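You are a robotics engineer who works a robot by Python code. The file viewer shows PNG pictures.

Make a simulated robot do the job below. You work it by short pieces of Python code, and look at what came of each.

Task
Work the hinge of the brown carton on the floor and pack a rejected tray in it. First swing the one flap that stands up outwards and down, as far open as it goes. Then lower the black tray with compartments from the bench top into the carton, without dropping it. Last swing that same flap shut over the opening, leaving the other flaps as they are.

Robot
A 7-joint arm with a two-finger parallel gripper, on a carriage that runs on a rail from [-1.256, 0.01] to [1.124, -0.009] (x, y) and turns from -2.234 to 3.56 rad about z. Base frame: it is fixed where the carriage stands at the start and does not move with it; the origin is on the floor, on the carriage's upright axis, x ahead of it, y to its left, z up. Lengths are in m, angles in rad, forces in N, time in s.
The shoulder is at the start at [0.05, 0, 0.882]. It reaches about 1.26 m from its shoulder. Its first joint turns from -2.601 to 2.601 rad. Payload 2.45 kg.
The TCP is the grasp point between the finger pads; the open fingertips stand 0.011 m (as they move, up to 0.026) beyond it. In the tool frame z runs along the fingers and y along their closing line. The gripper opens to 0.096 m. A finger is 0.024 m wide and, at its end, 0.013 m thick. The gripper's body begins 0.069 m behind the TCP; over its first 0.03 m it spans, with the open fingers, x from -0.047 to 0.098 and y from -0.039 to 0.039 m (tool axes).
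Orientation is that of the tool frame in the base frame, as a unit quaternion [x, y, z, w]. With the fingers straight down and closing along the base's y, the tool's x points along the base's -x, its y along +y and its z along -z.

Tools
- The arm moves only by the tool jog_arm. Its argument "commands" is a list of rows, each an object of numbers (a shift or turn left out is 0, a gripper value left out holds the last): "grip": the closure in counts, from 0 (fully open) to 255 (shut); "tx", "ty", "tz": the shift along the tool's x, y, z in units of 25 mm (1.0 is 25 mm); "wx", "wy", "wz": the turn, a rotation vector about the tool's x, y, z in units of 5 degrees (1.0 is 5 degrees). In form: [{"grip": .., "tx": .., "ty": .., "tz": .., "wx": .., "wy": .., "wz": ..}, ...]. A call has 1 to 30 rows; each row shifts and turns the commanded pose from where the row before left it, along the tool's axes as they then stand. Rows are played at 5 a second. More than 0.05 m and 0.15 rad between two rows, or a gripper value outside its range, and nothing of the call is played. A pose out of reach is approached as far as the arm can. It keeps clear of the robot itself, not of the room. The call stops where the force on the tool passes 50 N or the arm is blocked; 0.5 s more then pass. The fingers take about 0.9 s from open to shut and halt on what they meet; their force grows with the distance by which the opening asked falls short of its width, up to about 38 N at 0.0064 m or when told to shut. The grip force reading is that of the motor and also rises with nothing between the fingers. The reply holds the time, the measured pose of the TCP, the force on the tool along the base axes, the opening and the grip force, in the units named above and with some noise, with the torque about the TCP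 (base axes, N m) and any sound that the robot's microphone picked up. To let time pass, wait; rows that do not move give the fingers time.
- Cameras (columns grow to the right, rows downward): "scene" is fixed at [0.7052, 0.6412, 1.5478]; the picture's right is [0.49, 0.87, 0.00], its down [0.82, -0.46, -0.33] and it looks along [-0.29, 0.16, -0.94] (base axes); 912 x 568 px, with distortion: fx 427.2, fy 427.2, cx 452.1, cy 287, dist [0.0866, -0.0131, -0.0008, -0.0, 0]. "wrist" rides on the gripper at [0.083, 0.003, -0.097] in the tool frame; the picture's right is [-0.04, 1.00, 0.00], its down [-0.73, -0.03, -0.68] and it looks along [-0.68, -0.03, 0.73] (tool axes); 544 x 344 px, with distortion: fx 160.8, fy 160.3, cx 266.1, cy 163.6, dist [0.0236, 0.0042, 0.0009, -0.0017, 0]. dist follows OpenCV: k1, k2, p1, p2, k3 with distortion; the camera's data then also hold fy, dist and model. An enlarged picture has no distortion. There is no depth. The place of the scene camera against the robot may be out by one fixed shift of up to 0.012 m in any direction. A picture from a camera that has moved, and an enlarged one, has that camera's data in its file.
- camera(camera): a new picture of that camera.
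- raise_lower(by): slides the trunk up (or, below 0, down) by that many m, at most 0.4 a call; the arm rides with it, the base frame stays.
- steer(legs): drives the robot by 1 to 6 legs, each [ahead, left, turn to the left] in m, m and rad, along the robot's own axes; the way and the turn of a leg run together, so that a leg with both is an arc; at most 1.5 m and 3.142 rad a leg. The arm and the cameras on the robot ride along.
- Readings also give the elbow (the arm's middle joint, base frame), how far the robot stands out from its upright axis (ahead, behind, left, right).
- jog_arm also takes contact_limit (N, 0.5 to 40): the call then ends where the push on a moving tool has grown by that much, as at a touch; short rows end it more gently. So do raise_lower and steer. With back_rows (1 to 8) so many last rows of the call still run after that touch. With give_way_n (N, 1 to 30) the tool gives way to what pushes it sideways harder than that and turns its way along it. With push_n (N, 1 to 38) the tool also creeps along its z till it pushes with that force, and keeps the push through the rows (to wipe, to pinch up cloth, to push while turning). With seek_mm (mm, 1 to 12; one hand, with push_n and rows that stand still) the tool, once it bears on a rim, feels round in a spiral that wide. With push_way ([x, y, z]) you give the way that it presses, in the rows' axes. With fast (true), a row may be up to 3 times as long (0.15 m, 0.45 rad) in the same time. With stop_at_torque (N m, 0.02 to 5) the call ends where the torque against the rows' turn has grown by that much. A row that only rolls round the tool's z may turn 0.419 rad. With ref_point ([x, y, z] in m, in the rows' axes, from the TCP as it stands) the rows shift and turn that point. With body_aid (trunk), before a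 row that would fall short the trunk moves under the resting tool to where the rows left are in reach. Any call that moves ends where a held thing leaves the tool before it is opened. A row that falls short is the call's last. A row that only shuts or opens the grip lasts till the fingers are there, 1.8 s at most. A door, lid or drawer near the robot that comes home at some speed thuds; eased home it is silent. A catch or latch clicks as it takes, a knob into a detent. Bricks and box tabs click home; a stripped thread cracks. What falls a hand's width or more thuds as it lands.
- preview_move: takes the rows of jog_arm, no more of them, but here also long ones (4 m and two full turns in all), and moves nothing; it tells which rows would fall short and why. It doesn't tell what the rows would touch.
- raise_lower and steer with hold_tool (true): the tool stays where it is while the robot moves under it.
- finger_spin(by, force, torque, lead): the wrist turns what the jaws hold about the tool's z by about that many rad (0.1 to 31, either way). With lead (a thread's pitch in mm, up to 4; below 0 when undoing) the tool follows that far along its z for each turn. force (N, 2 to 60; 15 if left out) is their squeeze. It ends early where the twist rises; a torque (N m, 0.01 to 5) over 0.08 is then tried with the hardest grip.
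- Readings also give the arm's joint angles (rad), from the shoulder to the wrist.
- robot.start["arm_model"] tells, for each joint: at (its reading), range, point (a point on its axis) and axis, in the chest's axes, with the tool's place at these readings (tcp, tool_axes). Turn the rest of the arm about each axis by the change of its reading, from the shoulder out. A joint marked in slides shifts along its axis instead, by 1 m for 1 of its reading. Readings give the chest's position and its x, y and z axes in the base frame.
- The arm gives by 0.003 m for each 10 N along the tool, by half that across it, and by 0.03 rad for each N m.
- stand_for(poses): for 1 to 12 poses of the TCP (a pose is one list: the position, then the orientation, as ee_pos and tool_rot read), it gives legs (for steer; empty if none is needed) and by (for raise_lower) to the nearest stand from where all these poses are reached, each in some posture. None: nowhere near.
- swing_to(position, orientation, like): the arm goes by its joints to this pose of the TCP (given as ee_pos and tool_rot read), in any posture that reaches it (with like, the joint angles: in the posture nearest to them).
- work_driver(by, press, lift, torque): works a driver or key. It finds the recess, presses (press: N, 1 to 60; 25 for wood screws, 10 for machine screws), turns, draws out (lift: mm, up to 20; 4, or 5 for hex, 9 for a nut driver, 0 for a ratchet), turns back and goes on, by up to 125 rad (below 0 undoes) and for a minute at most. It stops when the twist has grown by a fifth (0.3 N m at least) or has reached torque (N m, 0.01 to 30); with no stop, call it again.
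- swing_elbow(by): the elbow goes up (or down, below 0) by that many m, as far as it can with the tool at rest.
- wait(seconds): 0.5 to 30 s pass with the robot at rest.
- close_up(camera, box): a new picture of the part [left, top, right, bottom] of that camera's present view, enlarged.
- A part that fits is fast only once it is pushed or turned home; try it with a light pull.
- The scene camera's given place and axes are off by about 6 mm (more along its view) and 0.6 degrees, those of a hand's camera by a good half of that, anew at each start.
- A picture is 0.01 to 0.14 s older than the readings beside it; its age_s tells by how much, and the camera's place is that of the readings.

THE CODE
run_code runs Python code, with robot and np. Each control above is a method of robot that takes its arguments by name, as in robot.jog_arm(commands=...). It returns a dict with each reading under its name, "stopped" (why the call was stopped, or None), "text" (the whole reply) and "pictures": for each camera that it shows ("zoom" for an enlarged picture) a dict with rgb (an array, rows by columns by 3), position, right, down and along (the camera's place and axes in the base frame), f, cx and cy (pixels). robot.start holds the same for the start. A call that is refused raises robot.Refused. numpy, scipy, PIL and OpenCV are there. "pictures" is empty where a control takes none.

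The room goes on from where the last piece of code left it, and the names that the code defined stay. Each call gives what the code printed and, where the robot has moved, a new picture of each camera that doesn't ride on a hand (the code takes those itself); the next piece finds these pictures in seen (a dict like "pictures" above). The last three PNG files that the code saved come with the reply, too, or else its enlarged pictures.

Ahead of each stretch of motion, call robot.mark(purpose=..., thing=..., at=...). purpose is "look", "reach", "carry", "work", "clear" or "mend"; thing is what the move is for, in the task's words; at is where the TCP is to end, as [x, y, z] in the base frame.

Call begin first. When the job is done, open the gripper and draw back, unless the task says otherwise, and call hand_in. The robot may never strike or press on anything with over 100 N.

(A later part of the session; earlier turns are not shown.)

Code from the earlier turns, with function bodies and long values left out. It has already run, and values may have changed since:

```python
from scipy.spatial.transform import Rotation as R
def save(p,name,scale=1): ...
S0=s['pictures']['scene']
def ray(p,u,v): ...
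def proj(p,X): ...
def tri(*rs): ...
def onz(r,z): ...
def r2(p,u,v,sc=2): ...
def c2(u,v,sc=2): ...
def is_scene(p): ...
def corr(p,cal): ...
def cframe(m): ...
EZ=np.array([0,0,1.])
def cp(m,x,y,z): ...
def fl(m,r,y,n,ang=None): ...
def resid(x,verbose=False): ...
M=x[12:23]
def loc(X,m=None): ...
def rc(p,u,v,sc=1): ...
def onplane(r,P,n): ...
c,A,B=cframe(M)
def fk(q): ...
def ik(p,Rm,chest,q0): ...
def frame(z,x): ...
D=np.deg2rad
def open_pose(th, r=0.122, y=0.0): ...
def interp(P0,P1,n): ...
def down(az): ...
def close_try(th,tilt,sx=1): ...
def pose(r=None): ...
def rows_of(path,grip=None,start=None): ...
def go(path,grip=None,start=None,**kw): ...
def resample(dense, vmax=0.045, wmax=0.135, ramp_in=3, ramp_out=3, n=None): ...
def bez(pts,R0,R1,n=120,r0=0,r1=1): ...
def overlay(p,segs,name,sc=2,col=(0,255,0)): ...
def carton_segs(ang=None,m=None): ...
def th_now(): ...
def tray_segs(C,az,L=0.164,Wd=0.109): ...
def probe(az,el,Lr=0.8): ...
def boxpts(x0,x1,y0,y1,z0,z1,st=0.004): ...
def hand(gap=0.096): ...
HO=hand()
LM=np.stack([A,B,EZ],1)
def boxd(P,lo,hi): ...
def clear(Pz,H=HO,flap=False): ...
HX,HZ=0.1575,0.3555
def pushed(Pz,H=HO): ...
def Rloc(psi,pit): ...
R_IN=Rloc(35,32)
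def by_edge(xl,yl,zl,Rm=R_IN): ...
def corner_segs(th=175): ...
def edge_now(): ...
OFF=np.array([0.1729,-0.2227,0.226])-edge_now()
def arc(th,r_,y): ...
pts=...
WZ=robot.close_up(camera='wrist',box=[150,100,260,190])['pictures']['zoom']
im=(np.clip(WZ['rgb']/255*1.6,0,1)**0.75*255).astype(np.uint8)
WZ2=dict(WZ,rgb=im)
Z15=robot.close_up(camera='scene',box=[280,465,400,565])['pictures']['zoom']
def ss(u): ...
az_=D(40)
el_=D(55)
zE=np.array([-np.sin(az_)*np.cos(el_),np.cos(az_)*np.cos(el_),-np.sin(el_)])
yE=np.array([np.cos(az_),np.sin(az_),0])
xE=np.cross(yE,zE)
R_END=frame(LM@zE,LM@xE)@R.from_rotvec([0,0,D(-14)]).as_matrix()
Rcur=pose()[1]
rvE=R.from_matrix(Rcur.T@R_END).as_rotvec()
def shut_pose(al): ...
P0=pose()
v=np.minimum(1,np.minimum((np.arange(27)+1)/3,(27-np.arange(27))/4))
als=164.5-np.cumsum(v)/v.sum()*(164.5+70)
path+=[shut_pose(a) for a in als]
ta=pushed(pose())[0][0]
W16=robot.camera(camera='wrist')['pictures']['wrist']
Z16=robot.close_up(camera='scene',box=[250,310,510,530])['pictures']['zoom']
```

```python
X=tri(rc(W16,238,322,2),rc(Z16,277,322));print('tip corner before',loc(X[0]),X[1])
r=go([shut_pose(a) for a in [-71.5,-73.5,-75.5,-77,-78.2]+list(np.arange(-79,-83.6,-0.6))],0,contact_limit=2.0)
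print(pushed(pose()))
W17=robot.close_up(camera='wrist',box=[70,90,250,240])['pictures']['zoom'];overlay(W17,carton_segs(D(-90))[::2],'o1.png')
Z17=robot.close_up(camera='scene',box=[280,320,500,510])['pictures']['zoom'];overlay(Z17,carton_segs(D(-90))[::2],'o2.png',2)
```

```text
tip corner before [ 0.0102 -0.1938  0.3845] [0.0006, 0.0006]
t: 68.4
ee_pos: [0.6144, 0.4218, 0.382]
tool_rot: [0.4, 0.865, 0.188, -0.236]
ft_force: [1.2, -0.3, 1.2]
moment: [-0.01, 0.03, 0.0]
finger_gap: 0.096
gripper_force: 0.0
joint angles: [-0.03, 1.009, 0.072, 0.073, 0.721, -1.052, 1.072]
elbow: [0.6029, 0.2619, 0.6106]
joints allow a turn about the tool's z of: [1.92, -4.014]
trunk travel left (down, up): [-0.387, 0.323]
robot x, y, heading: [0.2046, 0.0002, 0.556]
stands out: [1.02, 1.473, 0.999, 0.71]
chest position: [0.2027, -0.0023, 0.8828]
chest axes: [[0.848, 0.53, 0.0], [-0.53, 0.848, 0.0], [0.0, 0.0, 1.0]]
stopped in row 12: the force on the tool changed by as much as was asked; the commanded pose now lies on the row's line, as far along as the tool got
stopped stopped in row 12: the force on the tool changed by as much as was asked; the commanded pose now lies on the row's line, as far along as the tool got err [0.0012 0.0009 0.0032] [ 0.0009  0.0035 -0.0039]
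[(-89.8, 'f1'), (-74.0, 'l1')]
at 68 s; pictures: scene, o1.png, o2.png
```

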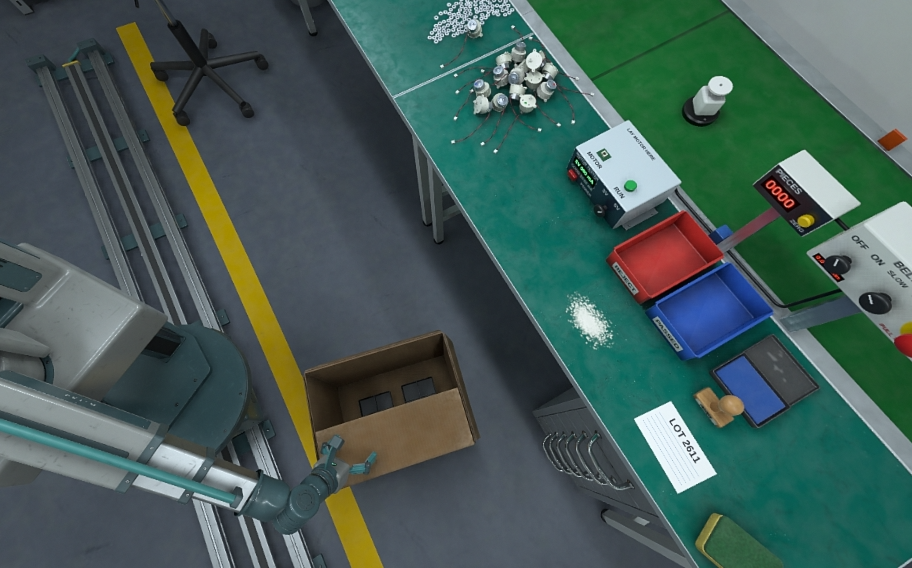

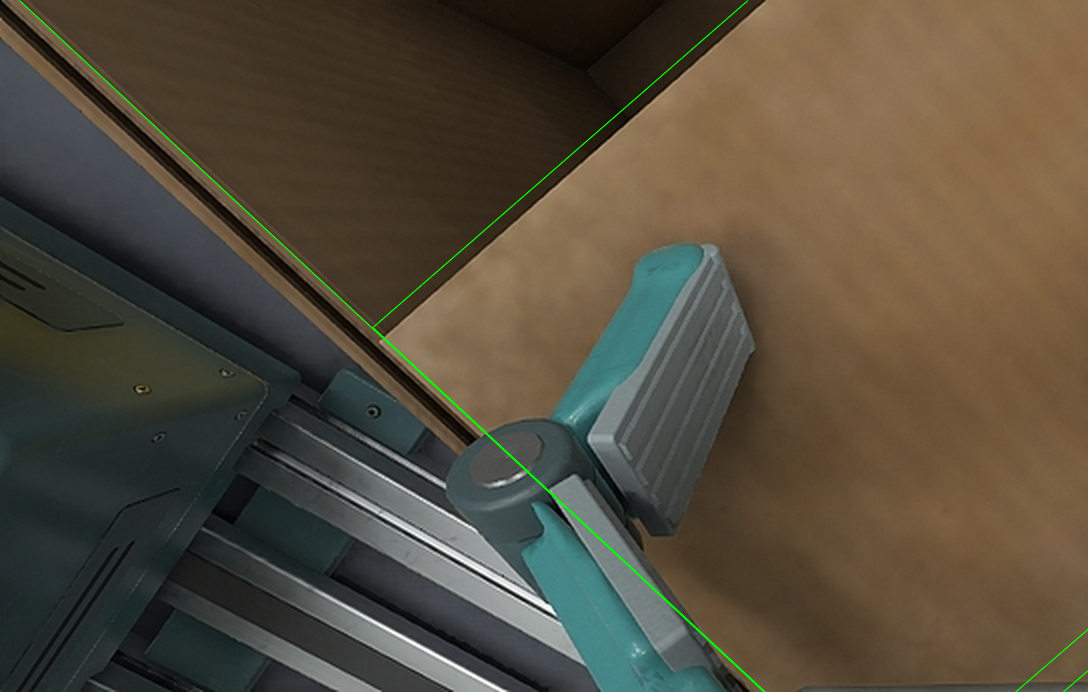

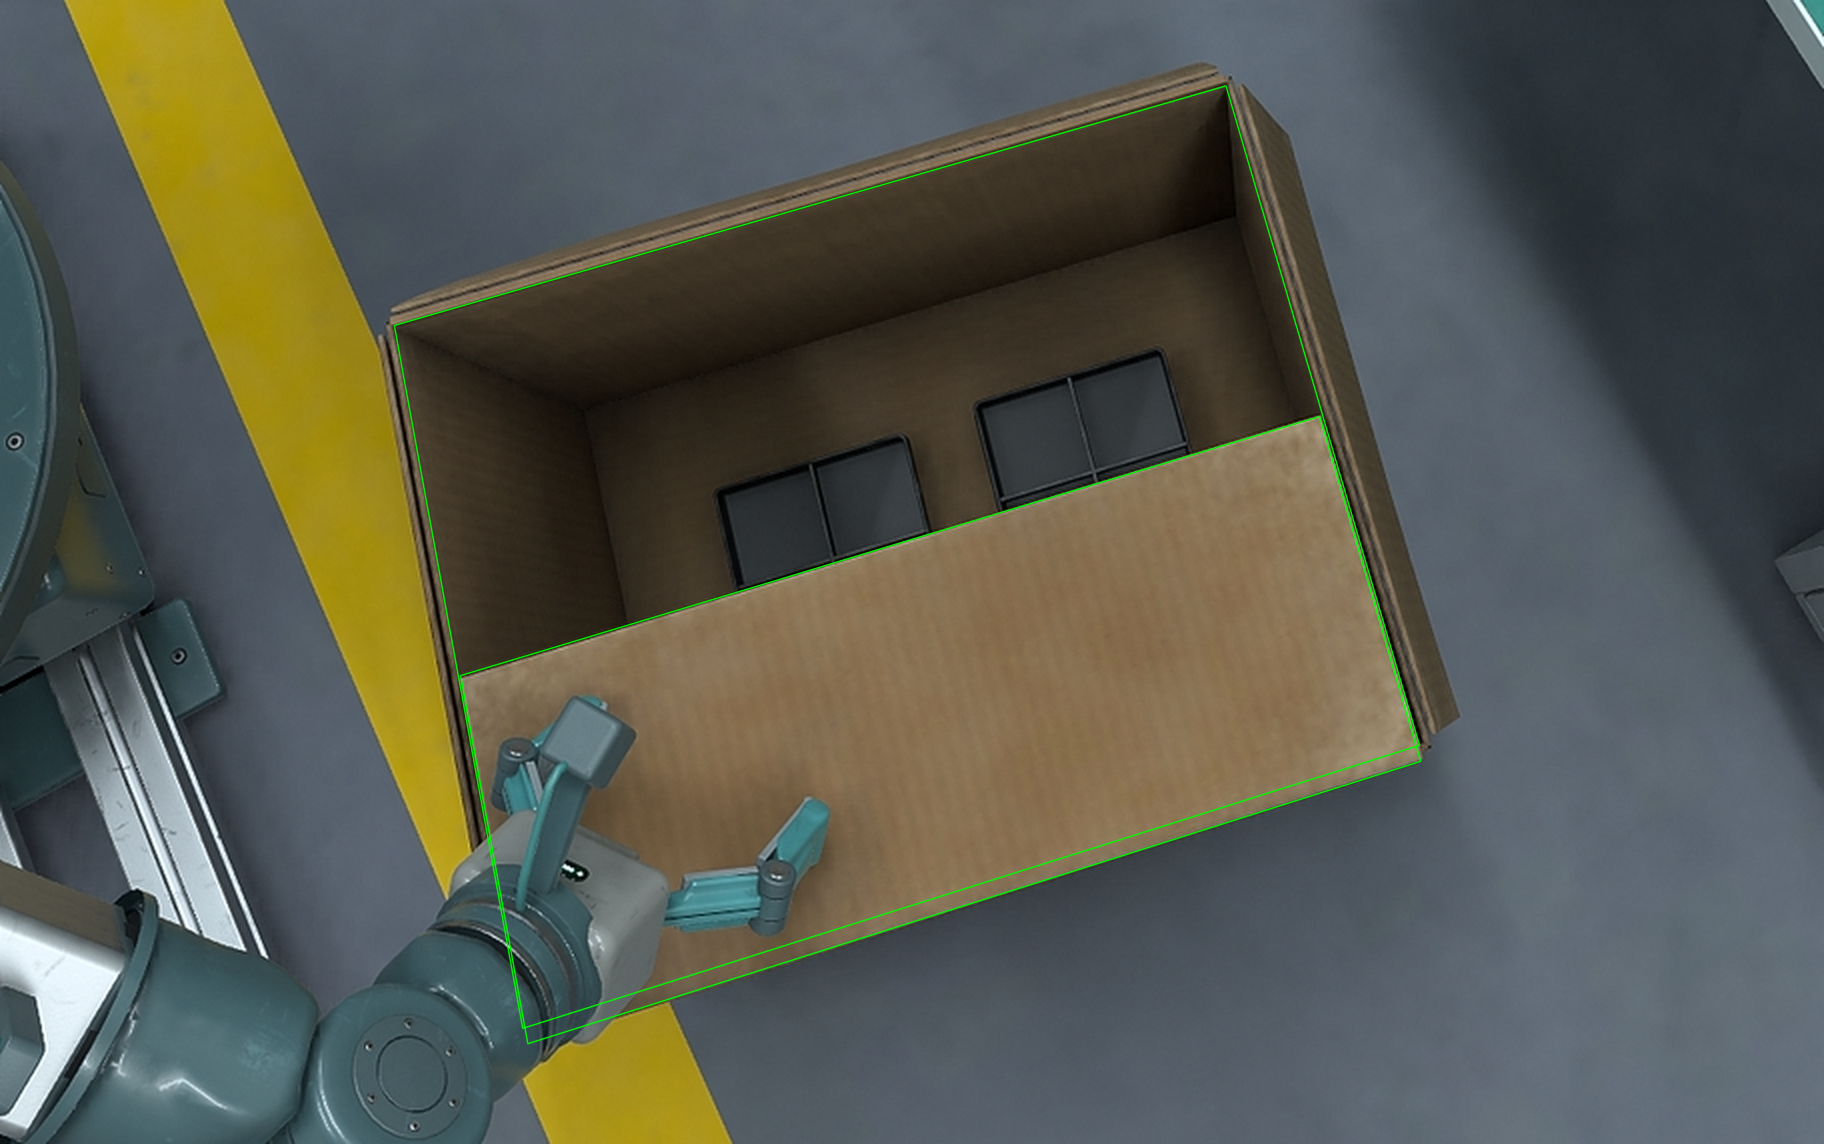

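```python
X=tri(rc(W17,380,342,2),rc(Z17,461,678,2));print('tip corner',loc(X[0]),X[1])
P0=pose();Pe=(P0[0]+EZ*0.17+A*0.07-B*0.02,P0[1])
path=resample([P0]+interp(P0,Pe,20),vmax=0.04,ramp_in=2,ramp_out=2)
print(robot.preview_move(commands=rows_of(path))['text'])
robot.mark(purpose='clear',thing='shut flap of the carton',at=Pe[0].tolist())
r=go(path,0)
W18=robot.close_up(camera='wrist',box=[110,40,440,280])['pictures']['zoom'];overlay(W18,carton_segs(D(-90))[::2],'o1.png')
Z18=robot.close_up(camera='scene',box=[280,320,500,510])['pictures']['zoom'];overlay(Z18,carton_segs(D(-90))[::2],'o2.png',2)
S1=robot.camera(camera='scene')['pictures']['scene']
save(np.clip(np.abs(S1['rgb'].astype(int)-S0['rgb'].astype(int))*4,0,255).astype(np.uint8),'o3.png')
```

```text
tip corner [ 0.0083 -0.1937  0.3562] [0.001, 0.001]
every row is in reach
t: 70.3
ee_pos: [0.6771, 0.3841, 0.5525]
tool_rot: [0.4, 0.865, 0.189, -0.236]
ft_force: [0.2, 0.2, 0.6]
moment: [0.0, -0.05, 0.01]
finger_gap: 0.096
gripper_force: 0.1
joint angles: [0.087, 1.299, 0.052, 0.054, 0.634, -1.346, 1.175]
elbow: [0.6458, 0.2304, 0.7532]
joints allow a turn about the tool's z of: [1.745, -4.189]
trunk travel left (down, up): [-0.387, 0.323]
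robot x, y, heading: [0.2046, 0.0002, 0.556]
stands out: [1.02, 1.473, 0.999, 0.71]
chest position: [0.2027, -0.0023, 0.8828]
chest axes: [[0.848, 0.53, 0.0], [-0.53, 0.848, 0.0], [0.0, 0.0, 1.0]]
stopped None err [-0.0008 -0.0021  0.0005] [ 0.0017 -0.0008 -0.0005]
at 70 s; pictures: scene, o1.png, o2.png, o3.png
```

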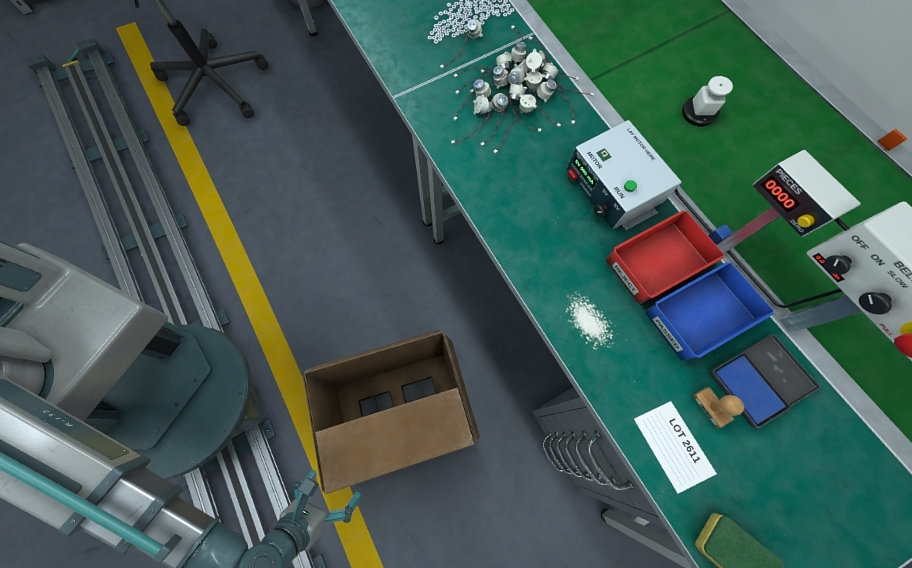

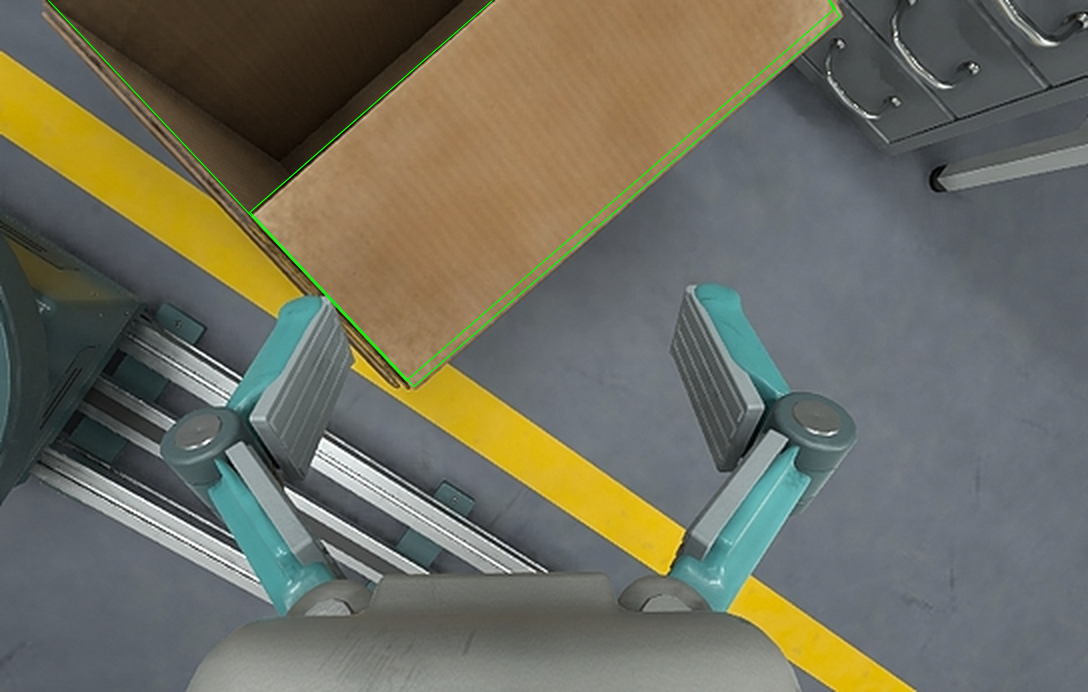

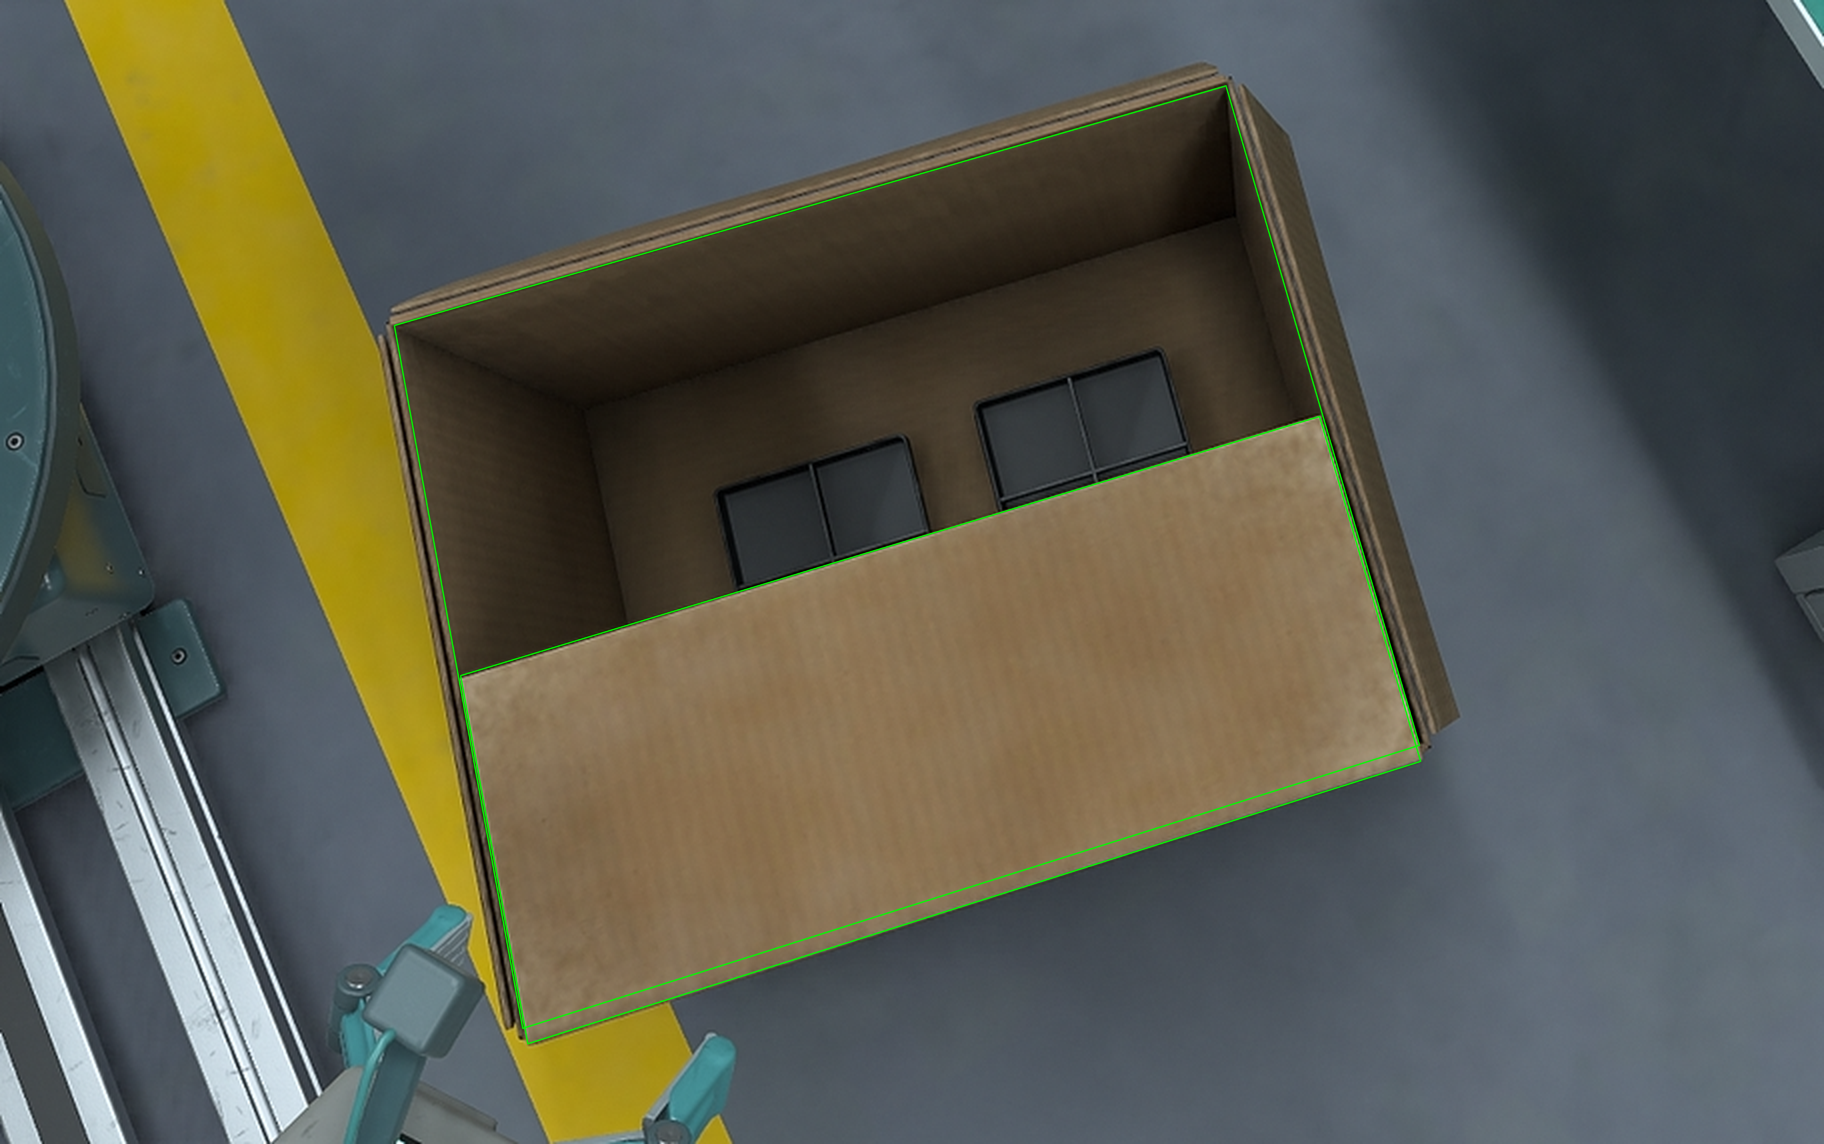

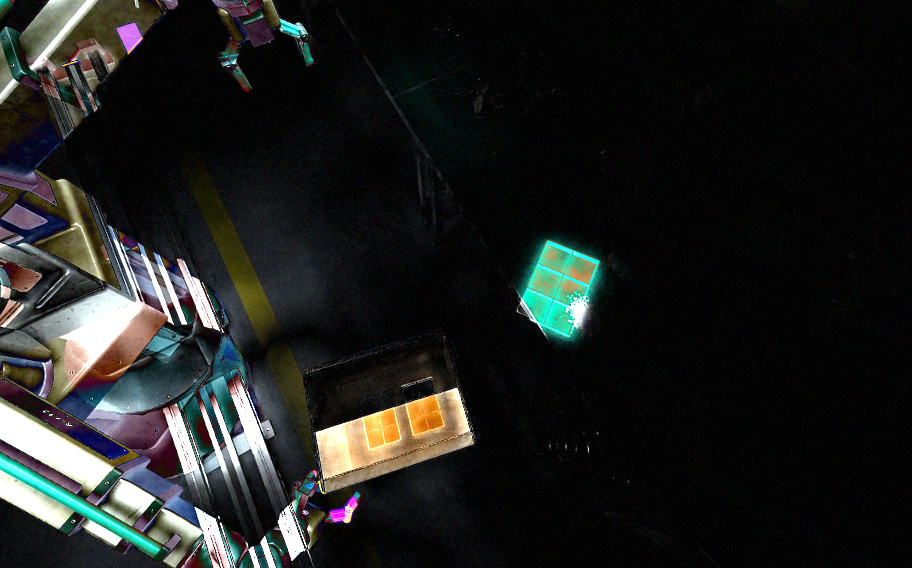

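Request:
hand_in()

```text
Handed in.
```

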